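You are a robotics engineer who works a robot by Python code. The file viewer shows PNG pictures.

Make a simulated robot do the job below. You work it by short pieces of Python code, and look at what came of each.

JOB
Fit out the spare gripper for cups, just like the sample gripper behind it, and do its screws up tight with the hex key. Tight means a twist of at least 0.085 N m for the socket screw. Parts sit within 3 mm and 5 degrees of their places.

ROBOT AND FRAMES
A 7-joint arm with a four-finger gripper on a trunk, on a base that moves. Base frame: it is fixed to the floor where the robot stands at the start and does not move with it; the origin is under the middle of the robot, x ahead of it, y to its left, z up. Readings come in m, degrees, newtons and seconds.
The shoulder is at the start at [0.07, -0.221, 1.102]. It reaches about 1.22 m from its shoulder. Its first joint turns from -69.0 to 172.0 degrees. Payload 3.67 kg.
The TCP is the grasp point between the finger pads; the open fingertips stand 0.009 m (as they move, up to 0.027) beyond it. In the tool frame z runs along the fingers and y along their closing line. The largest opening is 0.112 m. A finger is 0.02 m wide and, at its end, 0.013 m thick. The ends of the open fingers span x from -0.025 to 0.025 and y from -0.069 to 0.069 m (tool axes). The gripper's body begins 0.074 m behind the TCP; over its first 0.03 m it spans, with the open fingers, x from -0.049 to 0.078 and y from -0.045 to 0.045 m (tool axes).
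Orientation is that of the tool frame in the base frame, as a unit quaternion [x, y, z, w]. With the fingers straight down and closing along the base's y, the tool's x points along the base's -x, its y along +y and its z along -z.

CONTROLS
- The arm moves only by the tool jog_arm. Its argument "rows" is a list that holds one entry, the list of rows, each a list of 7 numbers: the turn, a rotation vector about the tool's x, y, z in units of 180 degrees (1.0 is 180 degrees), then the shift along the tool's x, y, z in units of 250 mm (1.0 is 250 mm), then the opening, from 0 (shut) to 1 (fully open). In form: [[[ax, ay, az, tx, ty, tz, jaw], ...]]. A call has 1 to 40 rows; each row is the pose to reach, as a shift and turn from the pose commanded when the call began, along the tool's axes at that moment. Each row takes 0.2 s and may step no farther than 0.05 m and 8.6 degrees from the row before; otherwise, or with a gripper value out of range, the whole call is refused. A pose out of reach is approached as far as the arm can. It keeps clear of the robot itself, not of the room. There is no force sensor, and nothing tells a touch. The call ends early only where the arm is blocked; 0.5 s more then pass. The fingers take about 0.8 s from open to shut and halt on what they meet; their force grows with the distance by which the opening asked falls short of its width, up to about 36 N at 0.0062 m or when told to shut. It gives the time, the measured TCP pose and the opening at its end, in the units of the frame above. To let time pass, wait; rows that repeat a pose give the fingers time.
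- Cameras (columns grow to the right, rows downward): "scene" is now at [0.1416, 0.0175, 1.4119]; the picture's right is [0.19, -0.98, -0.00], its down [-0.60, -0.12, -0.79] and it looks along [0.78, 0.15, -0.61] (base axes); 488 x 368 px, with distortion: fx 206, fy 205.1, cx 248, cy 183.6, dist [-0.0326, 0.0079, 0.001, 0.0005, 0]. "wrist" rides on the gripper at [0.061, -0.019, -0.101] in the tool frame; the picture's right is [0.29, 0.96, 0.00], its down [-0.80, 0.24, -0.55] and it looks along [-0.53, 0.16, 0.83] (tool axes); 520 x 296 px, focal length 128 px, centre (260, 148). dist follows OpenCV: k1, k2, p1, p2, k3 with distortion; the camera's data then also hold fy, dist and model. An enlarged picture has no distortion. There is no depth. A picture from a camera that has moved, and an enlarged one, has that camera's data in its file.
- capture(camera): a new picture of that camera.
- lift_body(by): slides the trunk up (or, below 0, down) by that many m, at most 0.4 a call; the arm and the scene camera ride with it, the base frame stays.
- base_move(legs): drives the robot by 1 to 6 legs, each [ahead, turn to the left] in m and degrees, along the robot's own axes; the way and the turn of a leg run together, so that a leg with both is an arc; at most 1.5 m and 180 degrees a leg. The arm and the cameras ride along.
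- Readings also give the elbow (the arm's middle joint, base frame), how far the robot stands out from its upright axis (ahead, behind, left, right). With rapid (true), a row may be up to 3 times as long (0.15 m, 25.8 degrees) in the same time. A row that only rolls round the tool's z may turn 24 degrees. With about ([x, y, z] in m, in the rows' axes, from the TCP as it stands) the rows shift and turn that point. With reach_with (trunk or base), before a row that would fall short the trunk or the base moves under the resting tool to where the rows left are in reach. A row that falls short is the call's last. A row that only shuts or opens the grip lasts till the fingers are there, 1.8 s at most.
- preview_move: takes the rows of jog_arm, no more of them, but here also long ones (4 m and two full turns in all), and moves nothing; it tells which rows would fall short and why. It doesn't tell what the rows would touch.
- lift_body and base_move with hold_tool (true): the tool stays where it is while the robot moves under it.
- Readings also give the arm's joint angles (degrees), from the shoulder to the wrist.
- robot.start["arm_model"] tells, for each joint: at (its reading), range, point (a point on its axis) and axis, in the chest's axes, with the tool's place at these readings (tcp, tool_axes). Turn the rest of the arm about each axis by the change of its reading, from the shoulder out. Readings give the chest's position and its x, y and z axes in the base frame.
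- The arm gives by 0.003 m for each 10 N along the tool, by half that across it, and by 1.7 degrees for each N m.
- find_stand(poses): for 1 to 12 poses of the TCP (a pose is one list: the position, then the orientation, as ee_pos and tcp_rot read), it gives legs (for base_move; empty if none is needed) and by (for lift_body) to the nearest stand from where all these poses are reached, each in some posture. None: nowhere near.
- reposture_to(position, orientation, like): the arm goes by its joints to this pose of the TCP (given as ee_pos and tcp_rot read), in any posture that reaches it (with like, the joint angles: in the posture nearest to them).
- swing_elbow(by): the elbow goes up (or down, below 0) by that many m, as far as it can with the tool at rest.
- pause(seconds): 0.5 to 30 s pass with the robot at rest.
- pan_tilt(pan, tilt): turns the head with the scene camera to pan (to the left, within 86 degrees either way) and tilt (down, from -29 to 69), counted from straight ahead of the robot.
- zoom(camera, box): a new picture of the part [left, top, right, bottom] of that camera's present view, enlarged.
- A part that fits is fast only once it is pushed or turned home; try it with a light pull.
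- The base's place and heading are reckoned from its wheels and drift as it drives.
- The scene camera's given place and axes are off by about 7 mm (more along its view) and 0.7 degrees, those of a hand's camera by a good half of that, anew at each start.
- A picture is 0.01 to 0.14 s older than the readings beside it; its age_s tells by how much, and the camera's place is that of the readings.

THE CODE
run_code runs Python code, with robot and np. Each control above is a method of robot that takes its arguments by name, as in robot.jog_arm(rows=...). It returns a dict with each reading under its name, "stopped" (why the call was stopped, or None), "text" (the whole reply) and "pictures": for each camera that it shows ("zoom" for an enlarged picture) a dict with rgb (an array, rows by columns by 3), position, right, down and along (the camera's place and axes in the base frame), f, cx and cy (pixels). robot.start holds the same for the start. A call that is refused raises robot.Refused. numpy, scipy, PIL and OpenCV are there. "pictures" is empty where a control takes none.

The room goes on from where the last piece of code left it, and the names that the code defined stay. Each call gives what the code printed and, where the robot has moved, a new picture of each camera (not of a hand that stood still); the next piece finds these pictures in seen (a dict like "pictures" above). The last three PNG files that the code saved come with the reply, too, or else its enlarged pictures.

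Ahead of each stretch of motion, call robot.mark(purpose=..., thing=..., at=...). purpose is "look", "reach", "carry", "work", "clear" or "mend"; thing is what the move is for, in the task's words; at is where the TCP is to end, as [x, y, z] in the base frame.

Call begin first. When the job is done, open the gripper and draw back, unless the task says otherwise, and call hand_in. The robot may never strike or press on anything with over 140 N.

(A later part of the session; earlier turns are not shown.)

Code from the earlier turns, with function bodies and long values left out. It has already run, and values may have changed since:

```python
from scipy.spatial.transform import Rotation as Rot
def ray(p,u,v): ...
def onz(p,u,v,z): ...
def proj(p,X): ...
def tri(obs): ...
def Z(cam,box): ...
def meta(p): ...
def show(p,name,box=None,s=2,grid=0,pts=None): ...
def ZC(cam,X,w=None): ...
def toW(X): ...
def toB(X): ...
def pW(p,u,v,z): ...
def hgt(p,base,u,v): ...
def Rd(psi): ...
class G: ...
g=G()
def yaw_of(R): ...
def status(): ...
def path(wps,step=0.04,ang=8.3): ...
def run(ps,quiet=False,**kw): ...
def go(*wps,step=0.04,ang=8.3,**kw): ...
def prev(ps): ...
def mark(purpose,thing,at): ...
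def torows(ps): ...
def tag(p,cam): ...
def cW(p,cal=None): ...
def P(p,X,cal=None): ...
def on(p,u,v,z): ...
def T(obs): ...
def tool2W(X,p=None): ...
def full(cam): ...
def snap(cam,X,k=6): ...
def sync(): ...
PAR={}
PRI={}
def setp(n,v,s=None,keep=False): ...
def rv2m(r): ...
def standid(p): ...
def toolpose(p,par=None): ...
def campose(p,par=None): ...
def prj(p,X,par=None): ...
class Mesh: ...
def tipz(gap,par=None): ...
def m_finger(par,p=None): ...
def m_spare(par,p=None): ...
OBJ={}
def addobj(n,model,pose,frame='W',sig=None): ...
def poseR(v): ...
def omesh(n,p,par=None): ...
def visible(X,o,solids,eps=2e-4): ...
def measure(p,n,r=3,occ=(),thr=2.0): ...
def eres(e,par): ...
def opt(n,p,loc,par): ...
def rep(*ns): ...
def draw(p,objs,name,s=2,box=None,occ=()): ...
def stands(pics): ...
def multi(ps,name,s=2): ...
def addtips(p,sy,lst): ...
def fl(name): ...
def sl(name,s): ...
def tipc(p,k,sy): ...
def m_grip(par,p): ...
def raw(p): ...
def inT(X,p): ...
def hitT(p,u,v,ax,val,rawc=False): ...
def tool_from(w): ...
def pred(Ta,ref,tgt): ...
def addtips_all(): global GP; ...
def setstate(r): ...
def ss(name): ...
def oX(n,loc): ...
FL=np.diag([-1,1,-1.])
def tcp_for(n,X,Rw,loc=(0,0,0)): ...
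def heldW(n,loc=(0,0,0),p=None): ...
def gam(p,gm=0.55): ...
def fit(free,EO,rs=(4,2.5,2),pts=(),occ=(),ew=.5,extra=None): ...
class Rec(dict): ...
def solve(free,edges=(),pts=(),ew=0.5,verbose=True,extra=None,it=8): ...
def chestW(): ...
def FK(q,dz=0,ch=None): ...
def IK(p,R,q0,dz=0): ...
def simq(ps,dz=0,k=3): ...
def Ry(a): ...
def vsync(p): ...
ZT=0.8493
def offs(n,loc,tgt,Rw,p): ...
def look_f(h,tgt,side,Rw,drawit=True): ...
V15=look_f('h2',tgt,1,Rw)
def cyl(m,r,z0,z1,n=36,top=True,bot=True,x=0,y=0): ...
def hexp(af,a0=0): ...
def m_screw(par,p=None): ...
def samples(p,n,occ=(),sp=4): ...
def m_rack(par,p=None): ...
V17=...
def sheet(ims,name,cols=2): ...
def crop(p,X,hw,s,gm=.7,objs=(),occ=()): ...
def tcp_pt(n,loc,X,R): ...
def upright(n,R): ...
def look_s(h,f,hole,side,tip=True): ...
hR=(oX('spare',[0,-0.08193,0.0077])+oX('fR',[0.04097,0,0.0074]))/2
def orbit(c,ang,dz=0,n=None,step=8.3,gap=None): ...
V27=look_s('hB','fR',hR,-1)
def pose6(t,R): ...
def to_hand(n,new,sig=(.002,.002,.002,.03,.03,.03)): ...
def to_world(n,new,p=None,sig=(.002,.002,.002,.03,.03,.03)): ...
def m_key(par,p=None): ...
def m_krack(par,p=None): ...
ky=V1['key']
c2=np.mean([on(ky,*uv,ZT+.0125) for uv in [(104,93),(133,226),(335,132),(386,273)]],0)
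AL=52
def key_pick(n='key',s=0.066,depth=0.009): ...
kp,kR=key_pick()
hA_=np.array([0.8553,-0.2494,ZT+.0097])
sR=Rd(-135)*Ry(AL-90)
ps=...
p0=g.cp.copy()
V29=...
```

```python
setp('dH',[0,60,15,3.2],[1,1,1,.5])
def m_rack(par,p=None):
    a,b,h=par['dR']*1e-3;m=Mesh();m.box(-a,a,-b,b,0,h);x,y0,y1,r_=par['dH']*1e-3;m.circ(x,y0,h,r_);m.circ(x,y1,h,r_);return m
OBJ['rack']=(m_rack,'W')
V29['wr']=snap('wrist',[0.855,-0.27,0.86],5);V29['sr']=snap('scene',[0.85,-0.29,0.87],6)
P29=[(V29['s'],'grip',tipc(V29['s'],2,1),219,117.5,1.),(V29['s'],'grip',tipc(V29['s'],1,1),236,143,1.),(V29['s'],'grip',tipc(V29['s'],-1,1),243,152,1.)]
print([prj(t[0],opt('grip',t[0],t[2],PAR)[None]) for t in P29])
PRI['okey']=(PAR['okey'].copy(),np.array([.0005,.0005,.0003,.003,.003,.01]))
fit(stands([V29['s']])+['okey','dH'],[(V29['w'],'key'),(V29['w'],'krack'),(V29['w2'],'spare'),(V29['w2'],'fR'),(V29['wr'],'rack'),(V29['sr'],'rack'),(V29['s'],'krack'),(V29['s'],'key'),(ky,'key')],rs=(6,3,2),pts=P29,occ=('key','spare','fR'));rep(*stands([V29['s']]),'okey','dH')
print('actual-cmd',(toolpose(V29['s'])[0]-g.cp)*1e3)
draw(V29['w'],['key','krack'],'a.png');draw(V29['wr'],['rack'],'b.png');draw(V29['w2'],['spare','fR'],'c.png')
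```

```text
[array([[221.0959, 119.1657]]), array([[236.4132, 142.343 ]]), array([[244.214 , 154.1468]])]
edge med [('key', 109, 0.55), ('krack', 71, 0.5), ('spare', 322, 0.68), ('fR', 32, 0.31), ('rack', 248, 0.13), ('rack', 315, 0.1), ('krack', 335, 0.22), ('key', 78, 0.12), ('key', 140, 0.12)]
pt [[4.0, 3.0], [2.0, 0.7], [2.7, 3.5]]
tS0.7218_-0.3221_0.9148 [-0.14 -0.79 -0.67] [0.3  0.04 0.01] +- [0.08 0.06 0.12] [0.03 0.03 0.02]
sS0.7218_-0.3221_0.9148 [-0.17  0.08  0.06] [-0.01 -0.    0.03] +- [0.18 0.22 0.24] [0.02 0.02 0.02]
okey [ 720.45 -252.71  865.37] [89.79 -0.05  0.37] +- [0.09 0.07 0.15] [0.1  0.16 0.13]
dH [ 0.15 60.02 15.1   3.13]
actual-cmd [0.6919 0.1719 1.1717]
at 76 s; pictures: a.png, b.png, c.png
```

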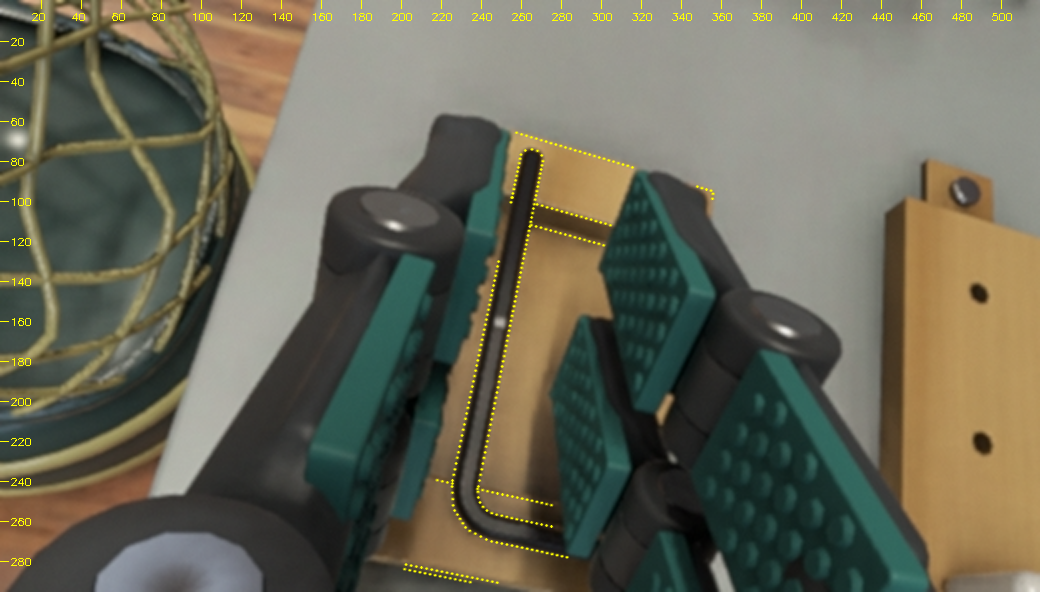

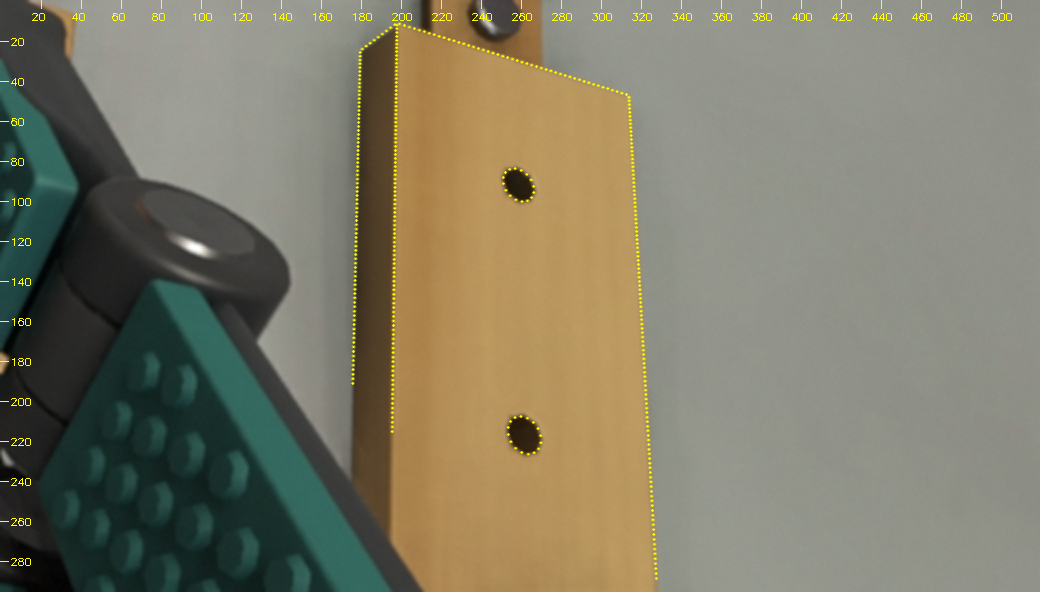

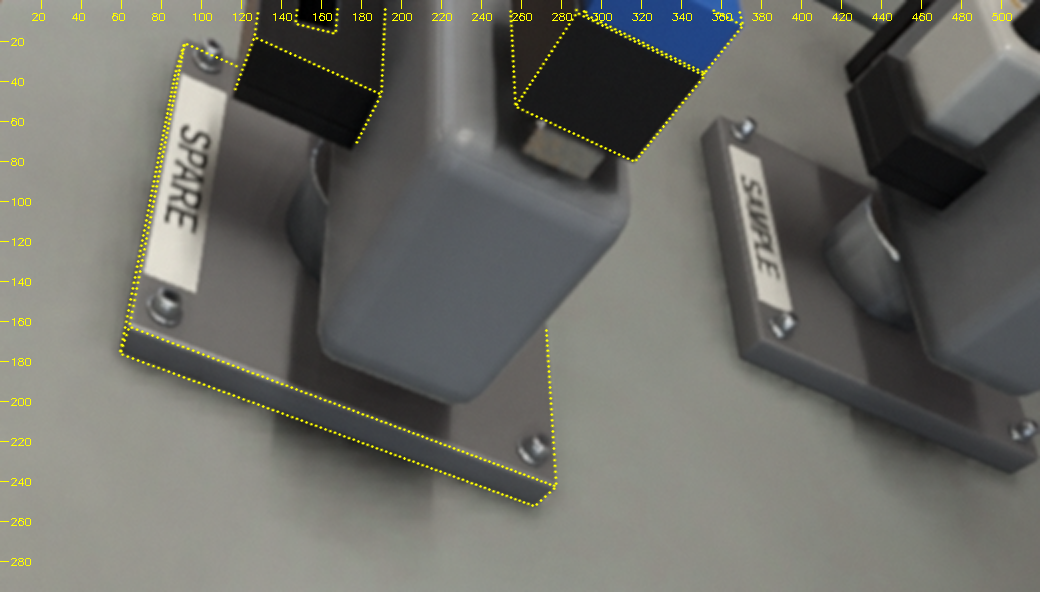

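```python
V29['k1']=snap('wrist',oX('key',[0,0,0.015]),6);V29['k2']=snap('wrist',oX('key',[0,0,0.08]),6)
sheet([crop(V29['k1'],oX('key',[0,0,0.008]),50,5,.6),crop(V29['k1'],oX('key',[0,0,0.008]),50,5,.6,objs=['key','krack']),crop(V29['k2'],oX('key',[0.004,0,0.086]),50,5,.6),crop(V17['key'],oX('key',[0.028,0,0.092]),25,10,.6)],'a.png')
```

```text
at 76 s; pictures: a.png
```

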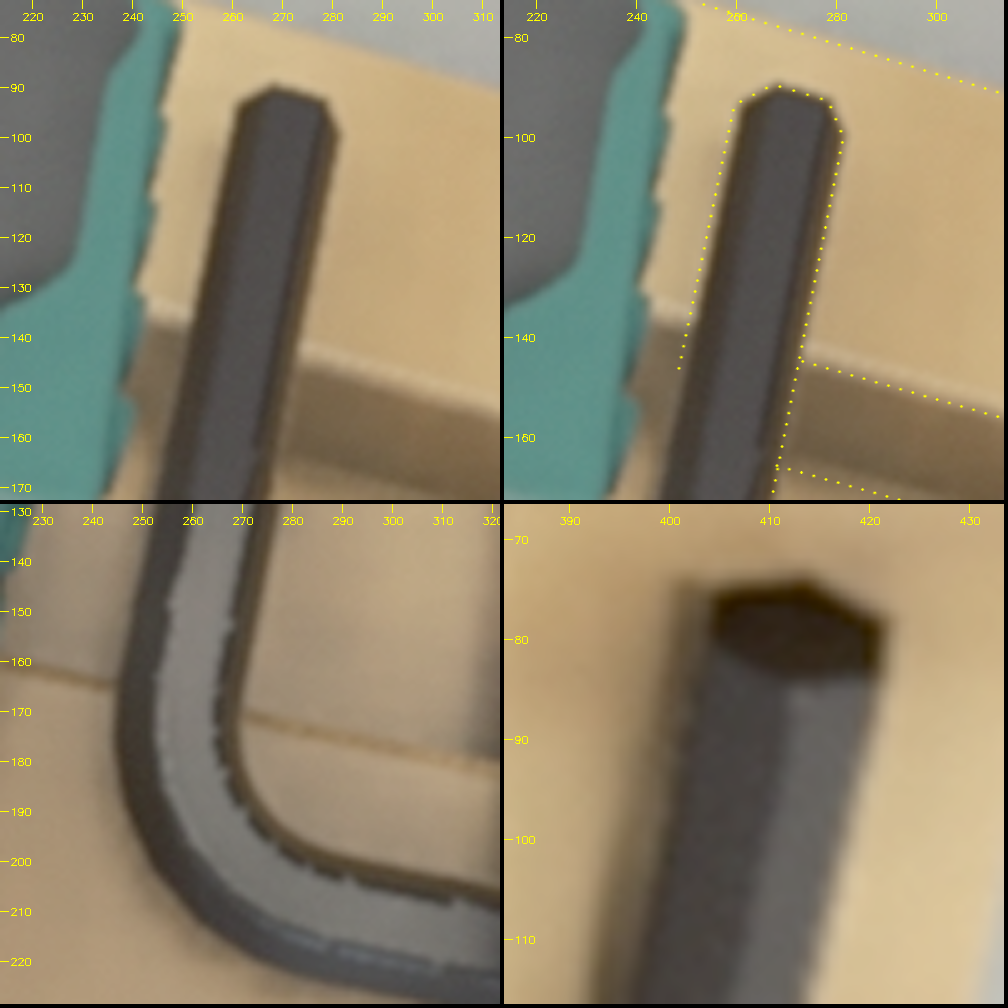

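```python
vsync(V29['s'])
kp,kR=key_pick(depth=0.0092)
r=go((kp+[0,0,0.012],kR,0.02),(kp,None,0.016,3),(kp,None,0.0))
g.p,g.R=g.cp.copy(),g.cR
to_hand('key','hk',(.001,.001,.001,.05,.05,.05));rep('ohk')
mark('carry','hex key',hA_+[0.012,0.012,0.065])
r=go((kp+[0,0,0.006],None,None,2),(kp+[0,0,0.035],None,None,2))
V30={'w':snap('wrist',heldW('hk',[0,0,0.045])[0],3),'s':snap('scene',heldW('hk',[0,0,0.05])[0],6)}
draw(V30['w'],['hk','krack'],'a.png');draw(V30['s'],['hk','krack'],'b.png')
```

```text
t 77.3 pW [ 0.721  -0.3225  0.8905] yaw -89.59 gap 0.0063 err mm [ 0.1  0.2 -0.7] deg [-0.18 -0.01  0.03] q [85.3, 91.0, 85.1, 130.4, 131.6, 54.6, -69.2] stop None
ohk [-22.71   0.03 -71.13] [37.79 -0.05 90.02] +- [-0.  0. -0.] [ 0. -0.  0.]
t 78.5 pW [ 0.7207 -0.3229  0.9264] yaw -89.51 gap 0.0063 err mm [-0.2 -0.2  0.2] deg [-0.21 -0.09 -0.  ] q [88.3, 91.6, 87.0, 131.0, 132.9, 57.4, -66.0] stop None
at 79 s; pictures: scene, wrist, a.png, b.png
```

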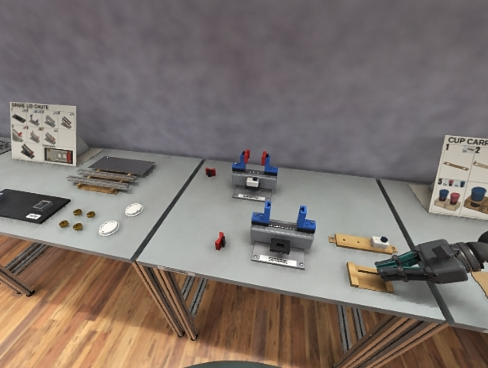

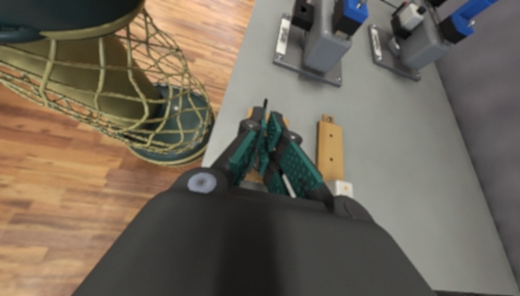

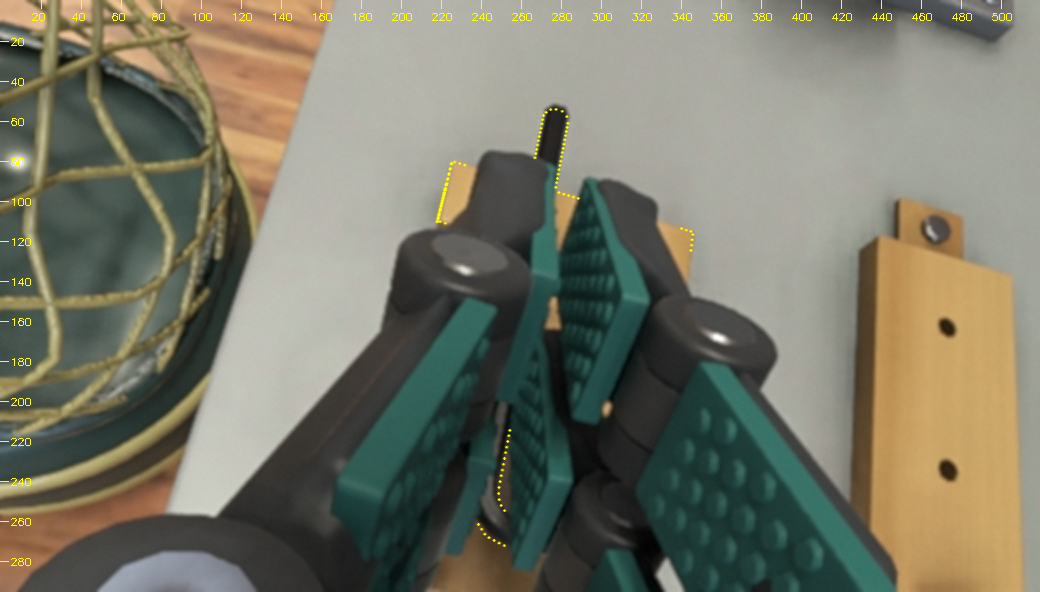

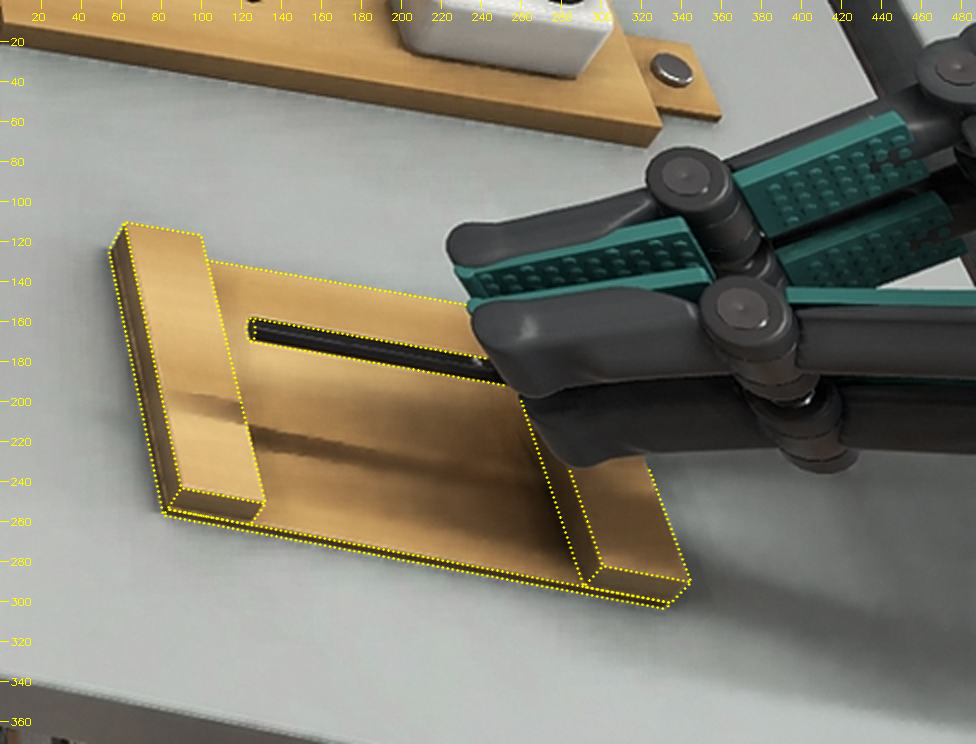

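```python
def grip_pts(gap):
    m=m_grip(PAR,{'gap':gap});m.box(.04,.095,-.042,.004,-.135,-.08);m.box(-.042,.042,-.042,.042,-.19,-.15);m.box(-.052,.052,-.052,.052,-.275,-.17);V=np.array(m.V);out=[]
    for s in m.S:
        W=V[s];w=np.random.RandomState(0).dirichlet(np.ones(len(s))*.08,120);out+=[W,w@W]
    return np.vstack(out)
ENV={'table':[0.66,1.3,-1,1,0,ZT],'body':[.775,.833,-.136,.057,.885,.942],'shelf':[.736,.777,-.068,-.011,.895,.91],'plate':[.724,.884,-.119,.04,ZT,.863],
 'slR':[.788,.821,-.133,-.08,.94,.965],'slL':[.788,.821,.001,.054,.94,.965],'upR':[.789,.82,-.097,-.08,.96,1.017],'upL':[.789,.82,.001,.018,.96,1.017],
 'scR':[.799,.81,-.127,-.116,.96,.976],'scL':[.798,.809,.037,.048,.96,.976],'rack':[.831,.88,-.41,-.21,ZT,.859],'wcam':[.84,.872,-.38,-.33,.859,.893],'krack':[.70,.771,-.356,-.245,ZT,.863],
 'samp':[1.045,1.105,-.004,.187,ZT,.972],'sampF':[1.053,1.097,.033,.15,.96,1.027],'sampC':[1.005,1.05,.06,.12,.89,.945],'pad1':[.735,.785,.13,.165,ZT,.886]}
def clear(ps,skip=(),lim=.012):
    out={}
    for i,(p,R,j) in enumerate(ps):
        X=R.apply(grip_pts(max(j*.112,.005)))+p
        for n,b in ENV.items():
            if n in skip: continue
            lo,hi=np.array(b[::2]),np.array(b[1::2]);d=np.linalg.norm(np.maximum(0,np.maximum(lo-X,X-hi)),axis=1).min()
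            if d<out.get(n,(lim,))[0]: out[n]=(round(float(d),4),i)
    print('clearance',out)
def tippath(n,loc,wps,step=.035,ang=8.3):
    """wps: (point W,R tool)"""
    v=PAR['o'+n];off=FL@(v[:3]+poseR(v)@np.array(loc,float));X,R=g.cp+g.cR.apply(off),g.cR;out=[]
    for w in wps:
        X2,R2=np.array(w[0],float),w[1] if w[1] is not None else R;rv=(R2*R.inv()).as_rotvec()
        k=max(w[2] if len(w)>2 else 1,int(np.ceil(np.linalg.norm(X2-X)/step)),int(np.ceil(np.degrees(np.linalg.norm(rv))/ang)))
        for i in range(1,k+1):
            Ri=Rot.from_rotvec(rv*i/k)*R;out.append((X+(X2-X)*i/k-Ri.apply(off),Ri,g.cj))
        X,R=X2,R2
    return out
PRI['ohk']=(PAR['ohk'].copy(),np.array([.0007]*3+[.02,.02,.05]))
fit(stands([V30['s']])+['ohk'],[(V30['w'],'hk'),(V30['w'],'rack'),(V30['w'],'krack'),(V30['s'],'hk'),(V30['s'],'krack')],rs=(3,2));rep('ohk',*stands([V30['s']]))
hA_=oX('rack',[PAR['dH'][0]*1e-3,PAR['dH'][1]*1e-3,PAR['dR'][2]*1e-3]);print(hA_)
KW=rv2m([0,0,np.radians(-45)]);_,sR=tcp_for('hk',hA_,KW)
ps=tippath('hk',[0,0,0],[(hA_+[-0.012,0,0.03],sR),(hA_+[0,0,0.007],sR,2)]);clear(ps);prev(ps)
```

```text
edge med [('hk', 31, 0.39), ('rack', 145, 0.16), ('krack', 37, 0.23), ('hk', 68, 0.09), ('krack', 374, 0.22)]
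ohk [-23.44   0.07 -71.43] [37.74 -0.33 90.  ] +- [0.21 0.11 0.26] [0.4  0.79 1.19]
tS0.7207_-0.3229_0.9264 [-0.38 -0.51  0.54] [ 0.04  0.13 -0.  ] +- [0.16 0.2  0.22] [0.08 0.07 0.07]
sS0.7207_-0.3229_0.9264 [-0.19  0.15  0.12] [-0.02  0.01  0.03] +- [0.24 0.24 0.26] [0.02 0.02 0.02]
[ 0.8551 -0.2494  0.8591]
clearance {}
every row is in reach
at 79 s; pictures: scene, wrist
```

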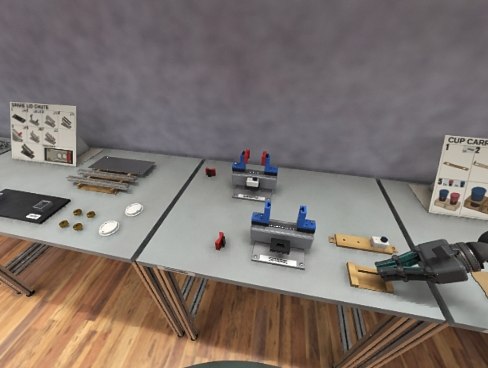

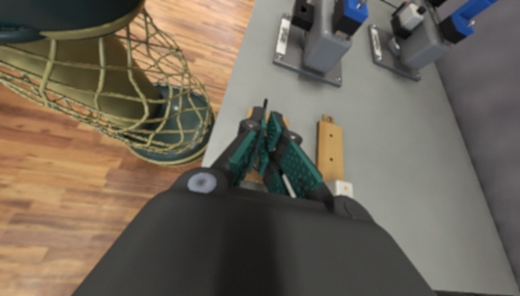

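```python
vsync(V30['s'])
ps=tippath('hk',[0,0,0],[(hA_+[-0.012,0,0.03],sR),(hA_+[0,0,0.007],sR,2)])
r=run(ps)
def look_k(h):
    V={'w':snap('wrist',hA_+[0,0,0.004],6),'w2':snap('wrist',hA_+[0,-0.02,0],2.5),'s':snap('scene',hA_+[0,-0.02,0.03],6)}
    return V
V31=look_k('hk')
draw(V31['w'],['hk','rack'],'a.png');draw(V31['w2'],['hk','rack','krack','spare'],'b.png');draw(V31['s'],['hk','rack'],'c.png')
```

```text
t 81.8 pW [ 0.8747 -0.2321  0.9362] yaw -134.96 gap 0.0063 err mm [ 1.5 -0.3 -0.7] deg [-0.26 -0.36  0.25] q [119.5, 31.3, 52.0, 103.8, 120.3, 101.5, 13.4] stop None
at 82 s; pictures: scene, wrist, a.png, b.png, c.png
```

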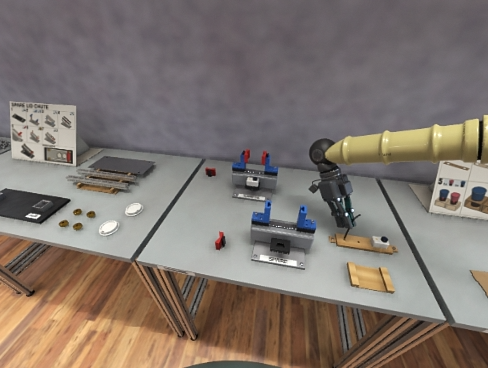

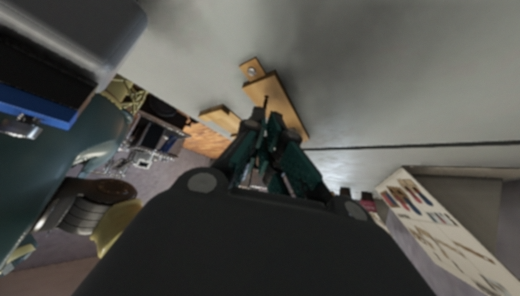

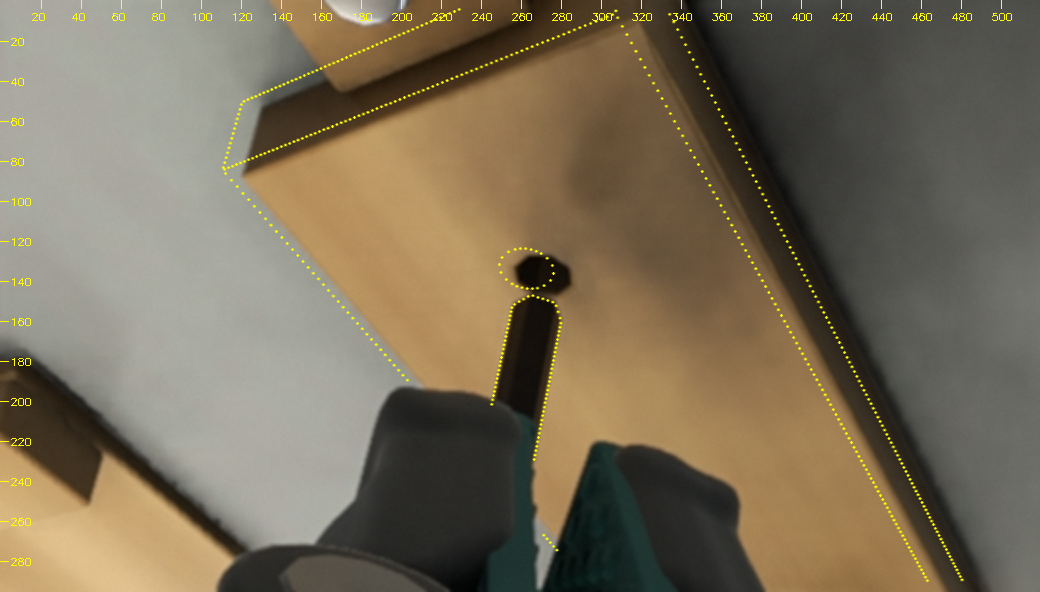

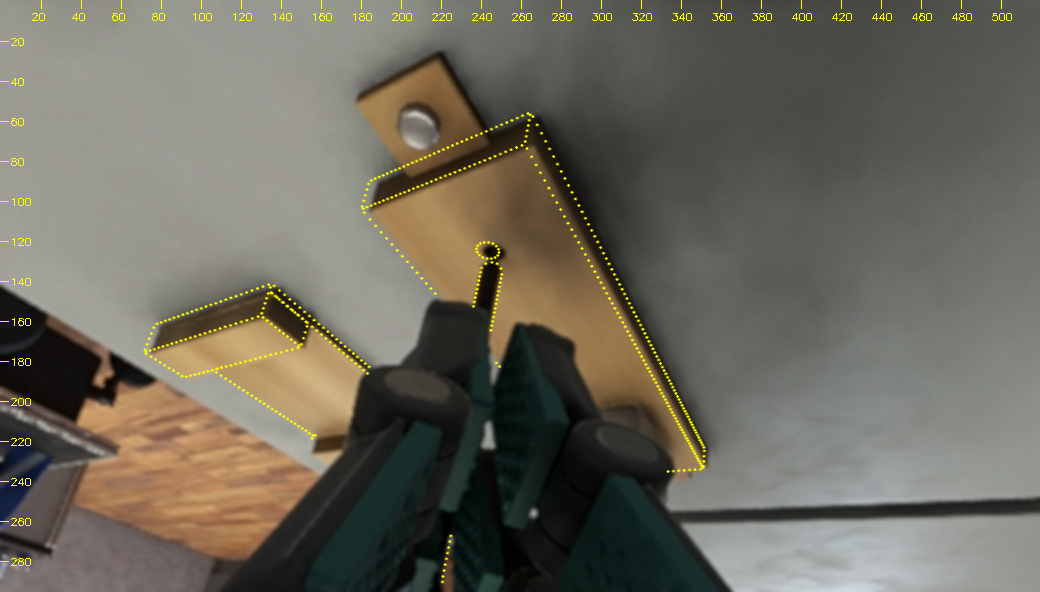

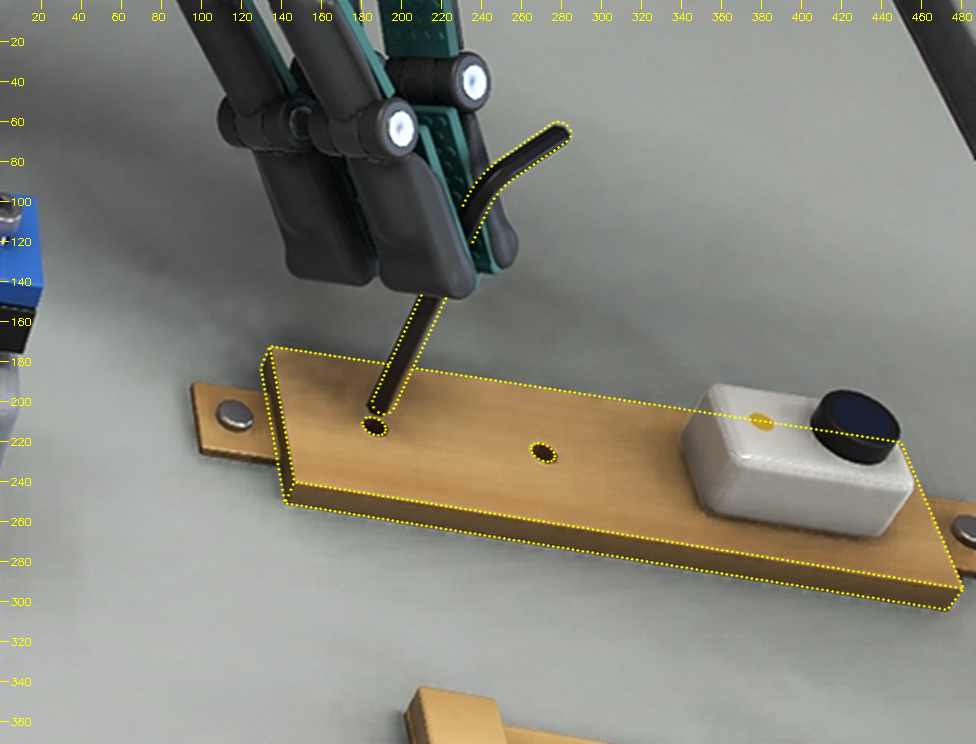

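```python
def fit_k(V,h,rs=(10,5,3,2),pr=(.0005,.0005,.0005,.01,.01,.03)):
    fit(stands([V['s']]),[(V['w'],'rack'),(V['w2'],'rack'),(V['s'],'rack')],rs=rs,occ=(h,))
    PRI['o'+h]=(PAR['o'+h].copy(),np.array(pr))
    fit(stands([V['s']])+['o'+h],[(V['w'],'rack'),(V['w2'],'rack'),(V['s'],'rack'),(V['w'],h),(V['s'],h)],rs=(3,2,1.5),occ=(h,'rack'));rep('o'+h,*stands([V['s']]))
    X,M=heldW(h,p=V['s']);print('tip-hole',(X-hA_)*1e3,'axis',M[:,2],'short',np.degrees(np.arctan2(M[1,0],M[0,0])),'actual-cmd',(toolpose(V['s'])[0]-g.cp)*1e3)
    sheet([crop(V['w'],hA_+[0,0,.003],50,5),crop(V['w'],hA_+[0,0,.003],50,5,objs=[h,'rack']),crop(V['s'],hA_+[0,0,.004],25,10),crop(V['s'],hA_+[0,0,.004],25,10,objs=[h,'rack'])],'a.png')
fit_k(V31,'hk')
```

```text
edge med [('rack', 222, 0.21), ('rack', 162, 0.14), ('rack', 309, 0.11)]
edge med [('rack', 219, 0.22), ('rack', 160, 0.14), ('rack', 300, 0.1), ('hk', 42, 0.35), ('hk', 36, 0.57)]
ohk [-23.4    0.07 -71.58] [37.81 -0.11 89.82] +- [0.1  0.06 0.34] [0.23 0.39 0.53]
tS0.8747_-0.2321_0.9362 [-2.53  0.57 -0.66] [ 0.18 -0.28 -0.01] +- [0.1  0.15 0.15] [0.08 0.08 0.05]
sS0.8747_-0.2321_0.9362 [ 0.14  0.07 -0.05] [-0.02  0.    0.05] +- [0.25 0.25 0.26] [0.02 0.02 0.02]
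tip-hole [-0.2073  0.0035  5.3341] axis [-0.0109 -0.0005  0.9999] short -44.97307372420703 actual-cmd [-0.9951  0.2718 -1.4041]
at 82 s; pictures: a.png
```

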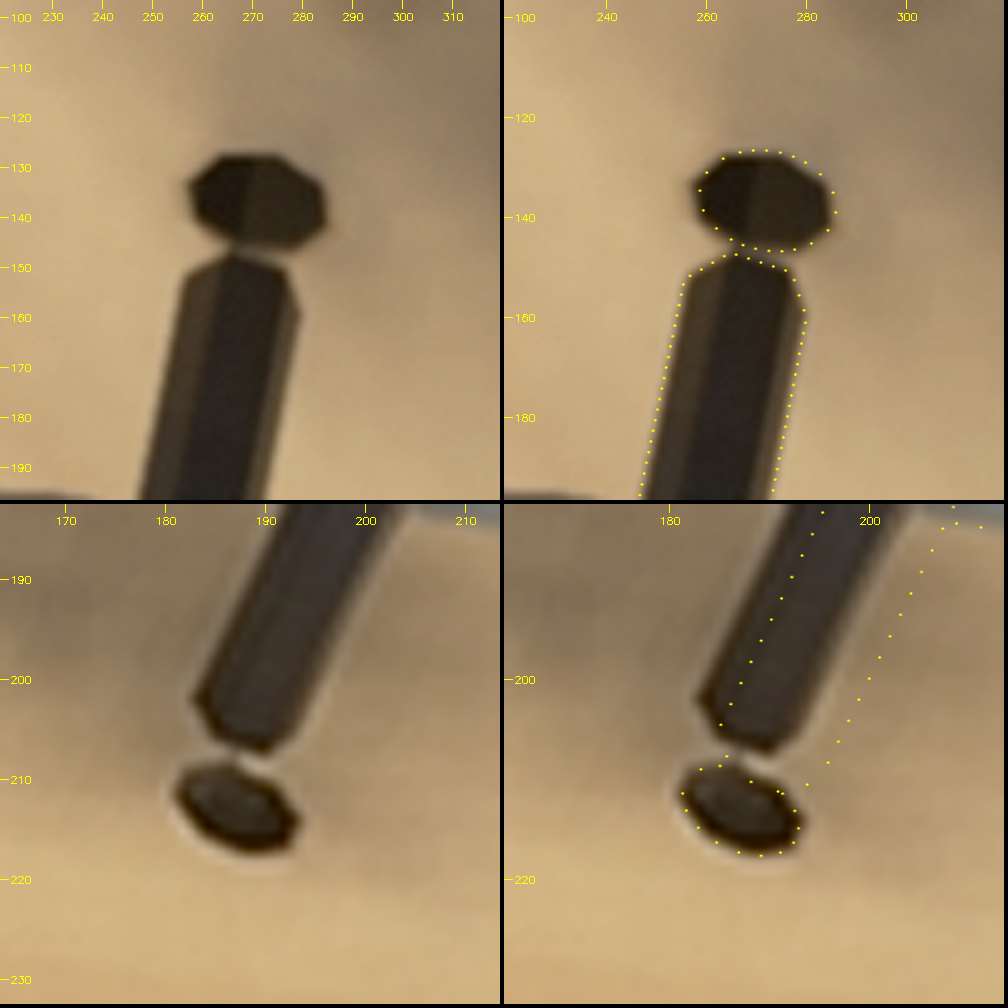

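```python
Xh,e1=T([(V31['w'],271,136.7),(V31['s'],187.2,213)]);Xt,e2=T([(V31['w'],267.2,155.6),(V31['s'],188.2,203.6)]);print((Xh-hA_)*1e3,e1,(Xt-Xh)*1e3,e2)
PRI['ohk']=(PAR['ohk'].copy(),np.array([.002,.002,.002,.02,.02,.05]))
solve(['ohk'],pts=[(V31['w'],'hk',[0,0,0],267.2,155.6),(V31['s'],'hk',[0,0,0],188.2,203.6),(V31['s'],'hk',[.0328,0,.092],279.5,66)])
fit_k(V31,'hk',rs=(2,),pr=(.001,.001,.001,.02,.02,.03))
draw(V31['s'],['hk','rack'],'b.png',4,[150,40,310,230])
```

```text
[-0.1289  0.1627  0.202 ] [0.0001, 0.0001] [0.9766 1.2953 6.7376] [0.0002, 0.0002]
pt [[0.2, 0.2], [-0.5, 0.4], [-0.0, 0.1]]
edge med [('rack', 222, 0.21), ('rack', 162, 0.15), ('rack', 311, 0.11)]
edge med [('rack', 219, 0.22), ('rack', 160, 0.14), ('rack', 302, 0.1), ('hk', 43, 0.38), ('hk', 64, 0.29)]
ohk [-23.88  -0.2  -69.24] [37.78  0.15 89.26] +- [0.08 0.06 0.23] [0.15 0.36 0.4 ]
tS0.8747_-0.2321_0.9362 [-2.52  0.59 -0.64] [ 0.17 -0.29 -0.01] +- [0.1  0.15 0.15] [0.08 0.08 0.05]
sS0.8747_-0.2321_0.9362 [ 0.15  0.06 -0.05] [-0.02  0.    0.05] +- [0.25 0.25 0.26] [0.02 0.02 0.02]
tip-hole [0.8757 1.49   6.9209] axis [-0.012   0.0012  0.9999] short -45.49964658147458 actual-cmd [-0.9926  0.2939 -1.3816]
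at 82 s; pictures: a.png, b.png
```

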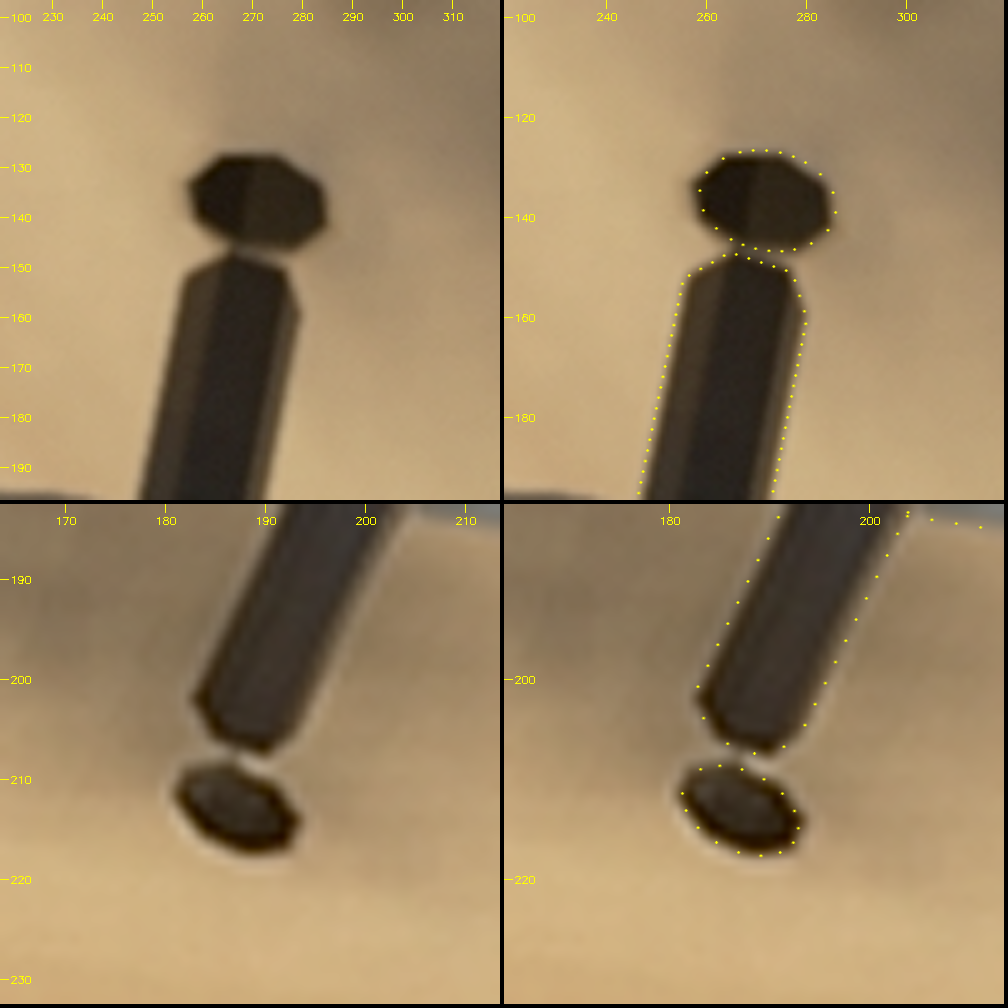

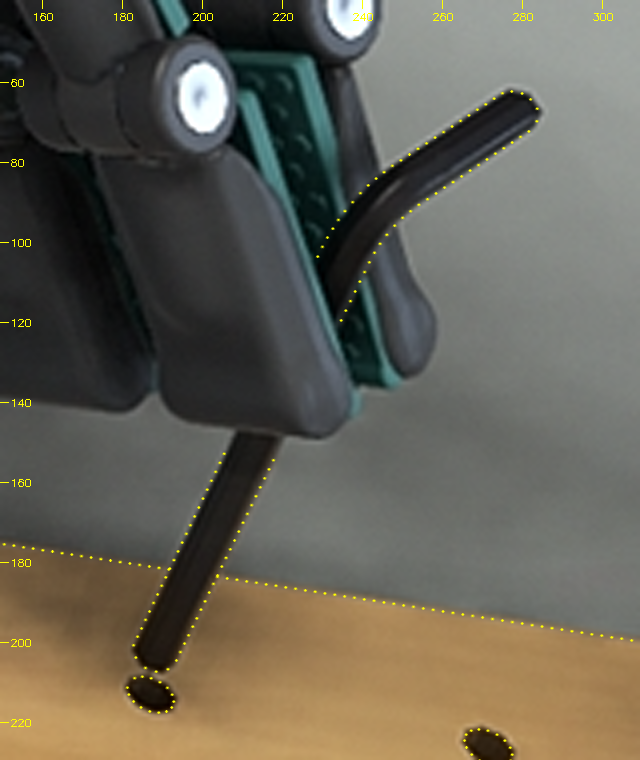

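```python
vsync(V31['s'])
r=go((g.cp+[-0.00093,-0.00137,-0.0053],None,None,2))
V32=look_k('hk');fit_k(V32,'hk',pr=(.001,.001,.001,.01,.01,.02))
```

```text
t 82.5 pW [ 0.873  -0.2316  0.9308] yaw -135.02 gap 0.0063 err mm [1.7 1.3 0.6] deg [-0.04  0.24 -0.09] q [119.3, 31.4, 51.8, 104.1, 120.1, 101.0, 13.6] stop None
edge med [('rack', 205, 0.23), ('rack', 152, 0.16), ('rack', 309, 0.1)]
edge med [('rack', 204, 0.26), ('rack', 152, 0.16), ('rack', 297, 0.09), ('hk', 41, 0.43), ('hk', 62, 0.3)]
ohk [-23.77  -0.13 -69.18] [37.74  0.16 88.95] +- [0.11 0.06 0.25] [0.15 0.32 0.38]
tS0.8730_-0.2316_0.9308 [-2.63 -0.76  0.07] [ 0.18 -0.29  0.06] +- [0.1  0.16 0.16] [0.08 0.08 0.05]
sS0.8730_-0.2316_0.9308 [ 0.11 -0.07 -0.11] [-0.02  0.01  0.03] +- [0.25 0.25 0.26] [0.02 0.02 0.02]
tip-hole [-0.8684  0.7155  2.3264] axis [-0.0147  0.0015  0.9999] short -45.788582634338134 actual-cmd [-0.8881  0.4998  0.6448]
at 83 s; pictures: scene, wrist, a.png
```

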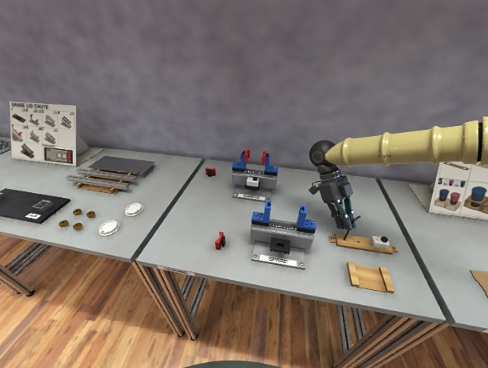

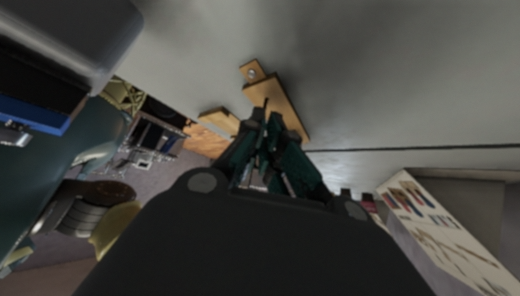

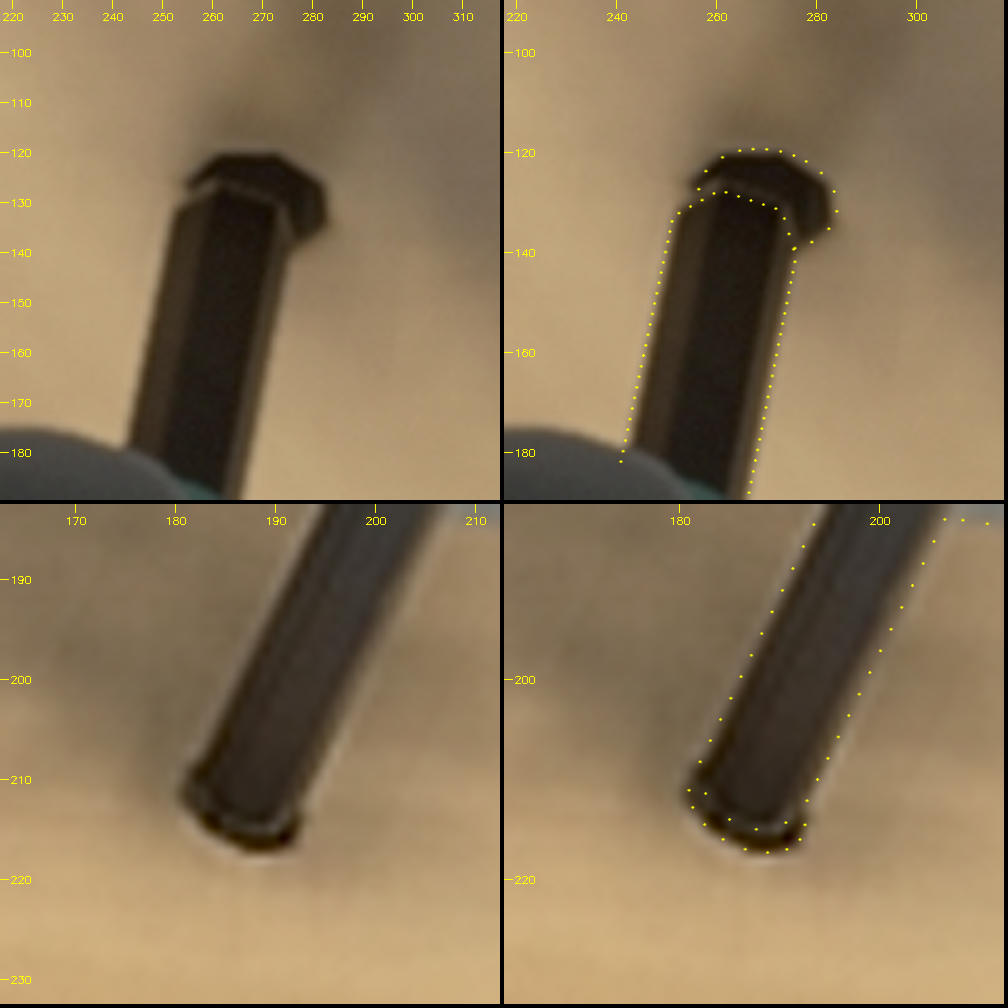

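```python
r=go((g.cp+[0.00075,-0.0006,-0.0010],None),(g.cp+[0.00075,-0.0006,-0.0036],None,None,2))
V33=look_k('hk');fit_k(V33,'hk',pr=(.001,.001,.0003,.01,.01,.02))
```

```text
t 83.4 pW [ 0.8742 -0.2328  0.9275] yaw -134.88 gap 0.0063 err mm [2.2 0.7 0.9] deg [-0.05  0.43 -0.05] q [119.0, 31.4, 51.7, 104.0, 119.8, 100.8, 13.5] stop None
edge med [('rack', 216, 0.2), ('rack', 153, 0.16), ('rack', 308, 0.09)]
edge med [('rack', 215, 0.22), ('rack', 152, 0.16), ('rack', 298, 0.08), ('hk', 30, 0.38), ('hk', 57, 0.27)]
ohk [-23.79  -0.13 -69.12] [37.75  0.21 88.79] +- [0.24 0.08 0.25] [0.16 0.34 0.42]
tS0.8742_-0.2328_0.9275 [-2.55 -0.34 -1.15] [ 0.17 -0.31  0.01] +- [0.1  0.16 0.16] [0.08 0.08 0.05]
sS0.8742_-0.2328_0.9275 [ 0.07 -0.07 -0.1 ] [-0.02  0.01  0.03] +- [0.25 0.25 0.26] [0.02 0.02 0.02]
tip-hole [ 0.2905 -0.039  -2.0905] axis [-0.0125  0.0023  0.9999] short -45.93222102144784 actual-cmd [-0.307   0.3328 -0.256 ]
at 83 s; pictures: scene, wrist, a.png
```

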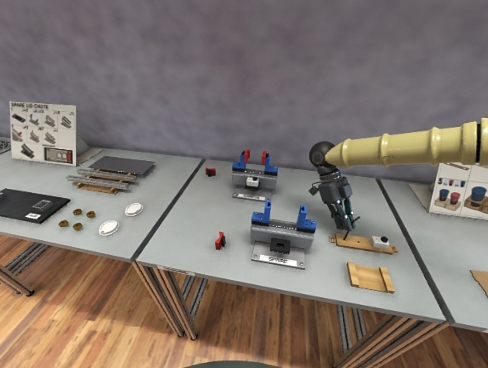

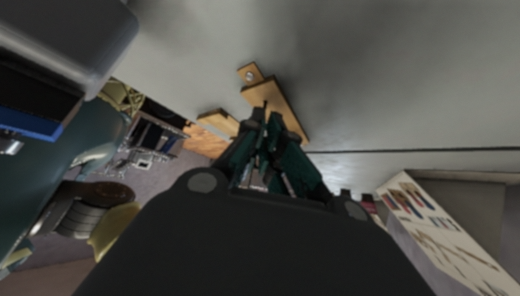

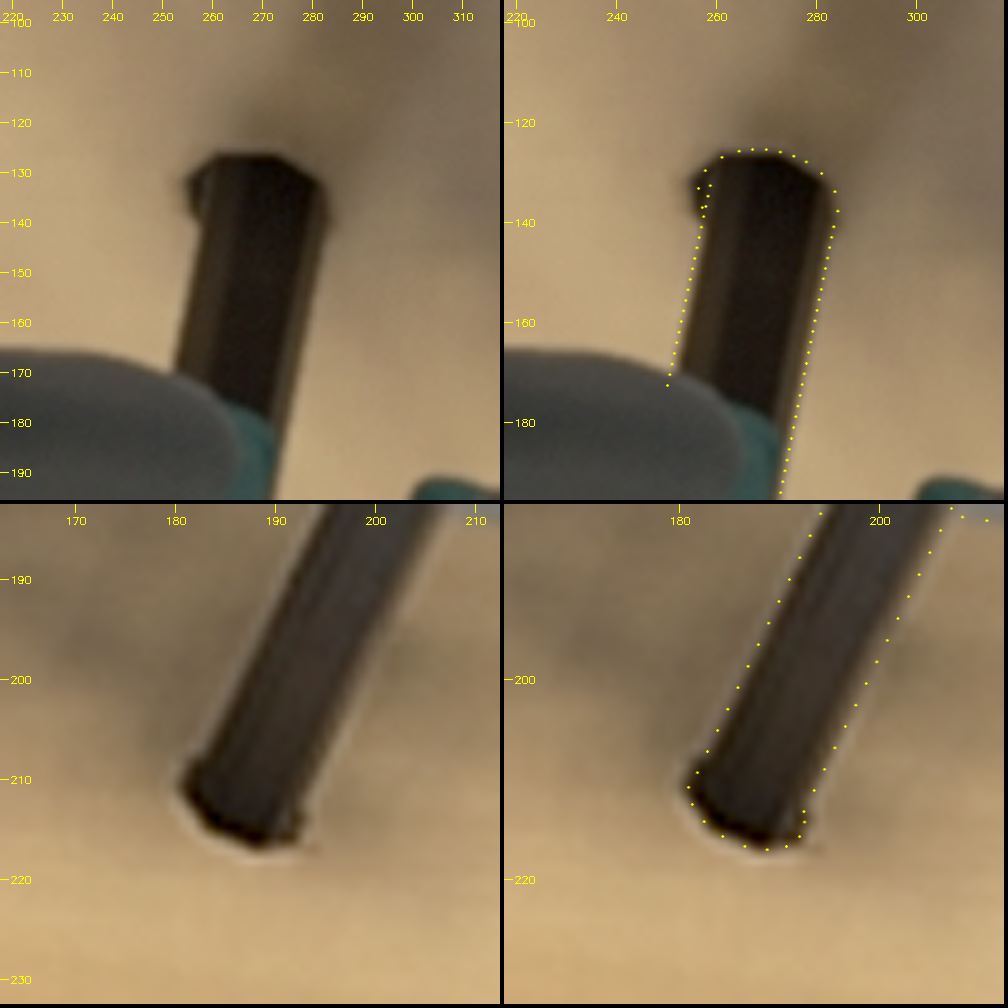

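```python
p1=g.cp+[-0.0001,0,-0.0052]
r=go((p1,None,None,2),(p1,None,0.012),(p1,None,0.03,2),quiet=True)
vs=toolpose(V33['s'])[0]+[0,0,-0.0052]
X,M=heldW('hk',p=V33['s']);addobj('keyS',m_key,pose6(hA_+[0,0,-0.0074],M),'W',[.0005,.0005,.0007,.1,.1,.3])
V34={'s':snap('scene',hA_+[0,-0.02,0.03],6),'w':snap('wrist',hA_+[0,0,0.02],4)}
draw(V34['s'],['keyS','rack'],'a.png');draw(V34['w'],['keyS','rack'],'b.png');status()
```

```text
t 85.1 pW [ 0.8751 -0.2325  0.9211] yaw -134.83 gap 0.0304 err mm [ 3.2  1.  -0.3] deg [ 0.02  0.42 -0.04] q [118.7, 31.3, 51.5, 104.0, 119.7, 100.5, 13.5] stop None
at 85 s; pictures: scene, wrist, a.png, b.png
```

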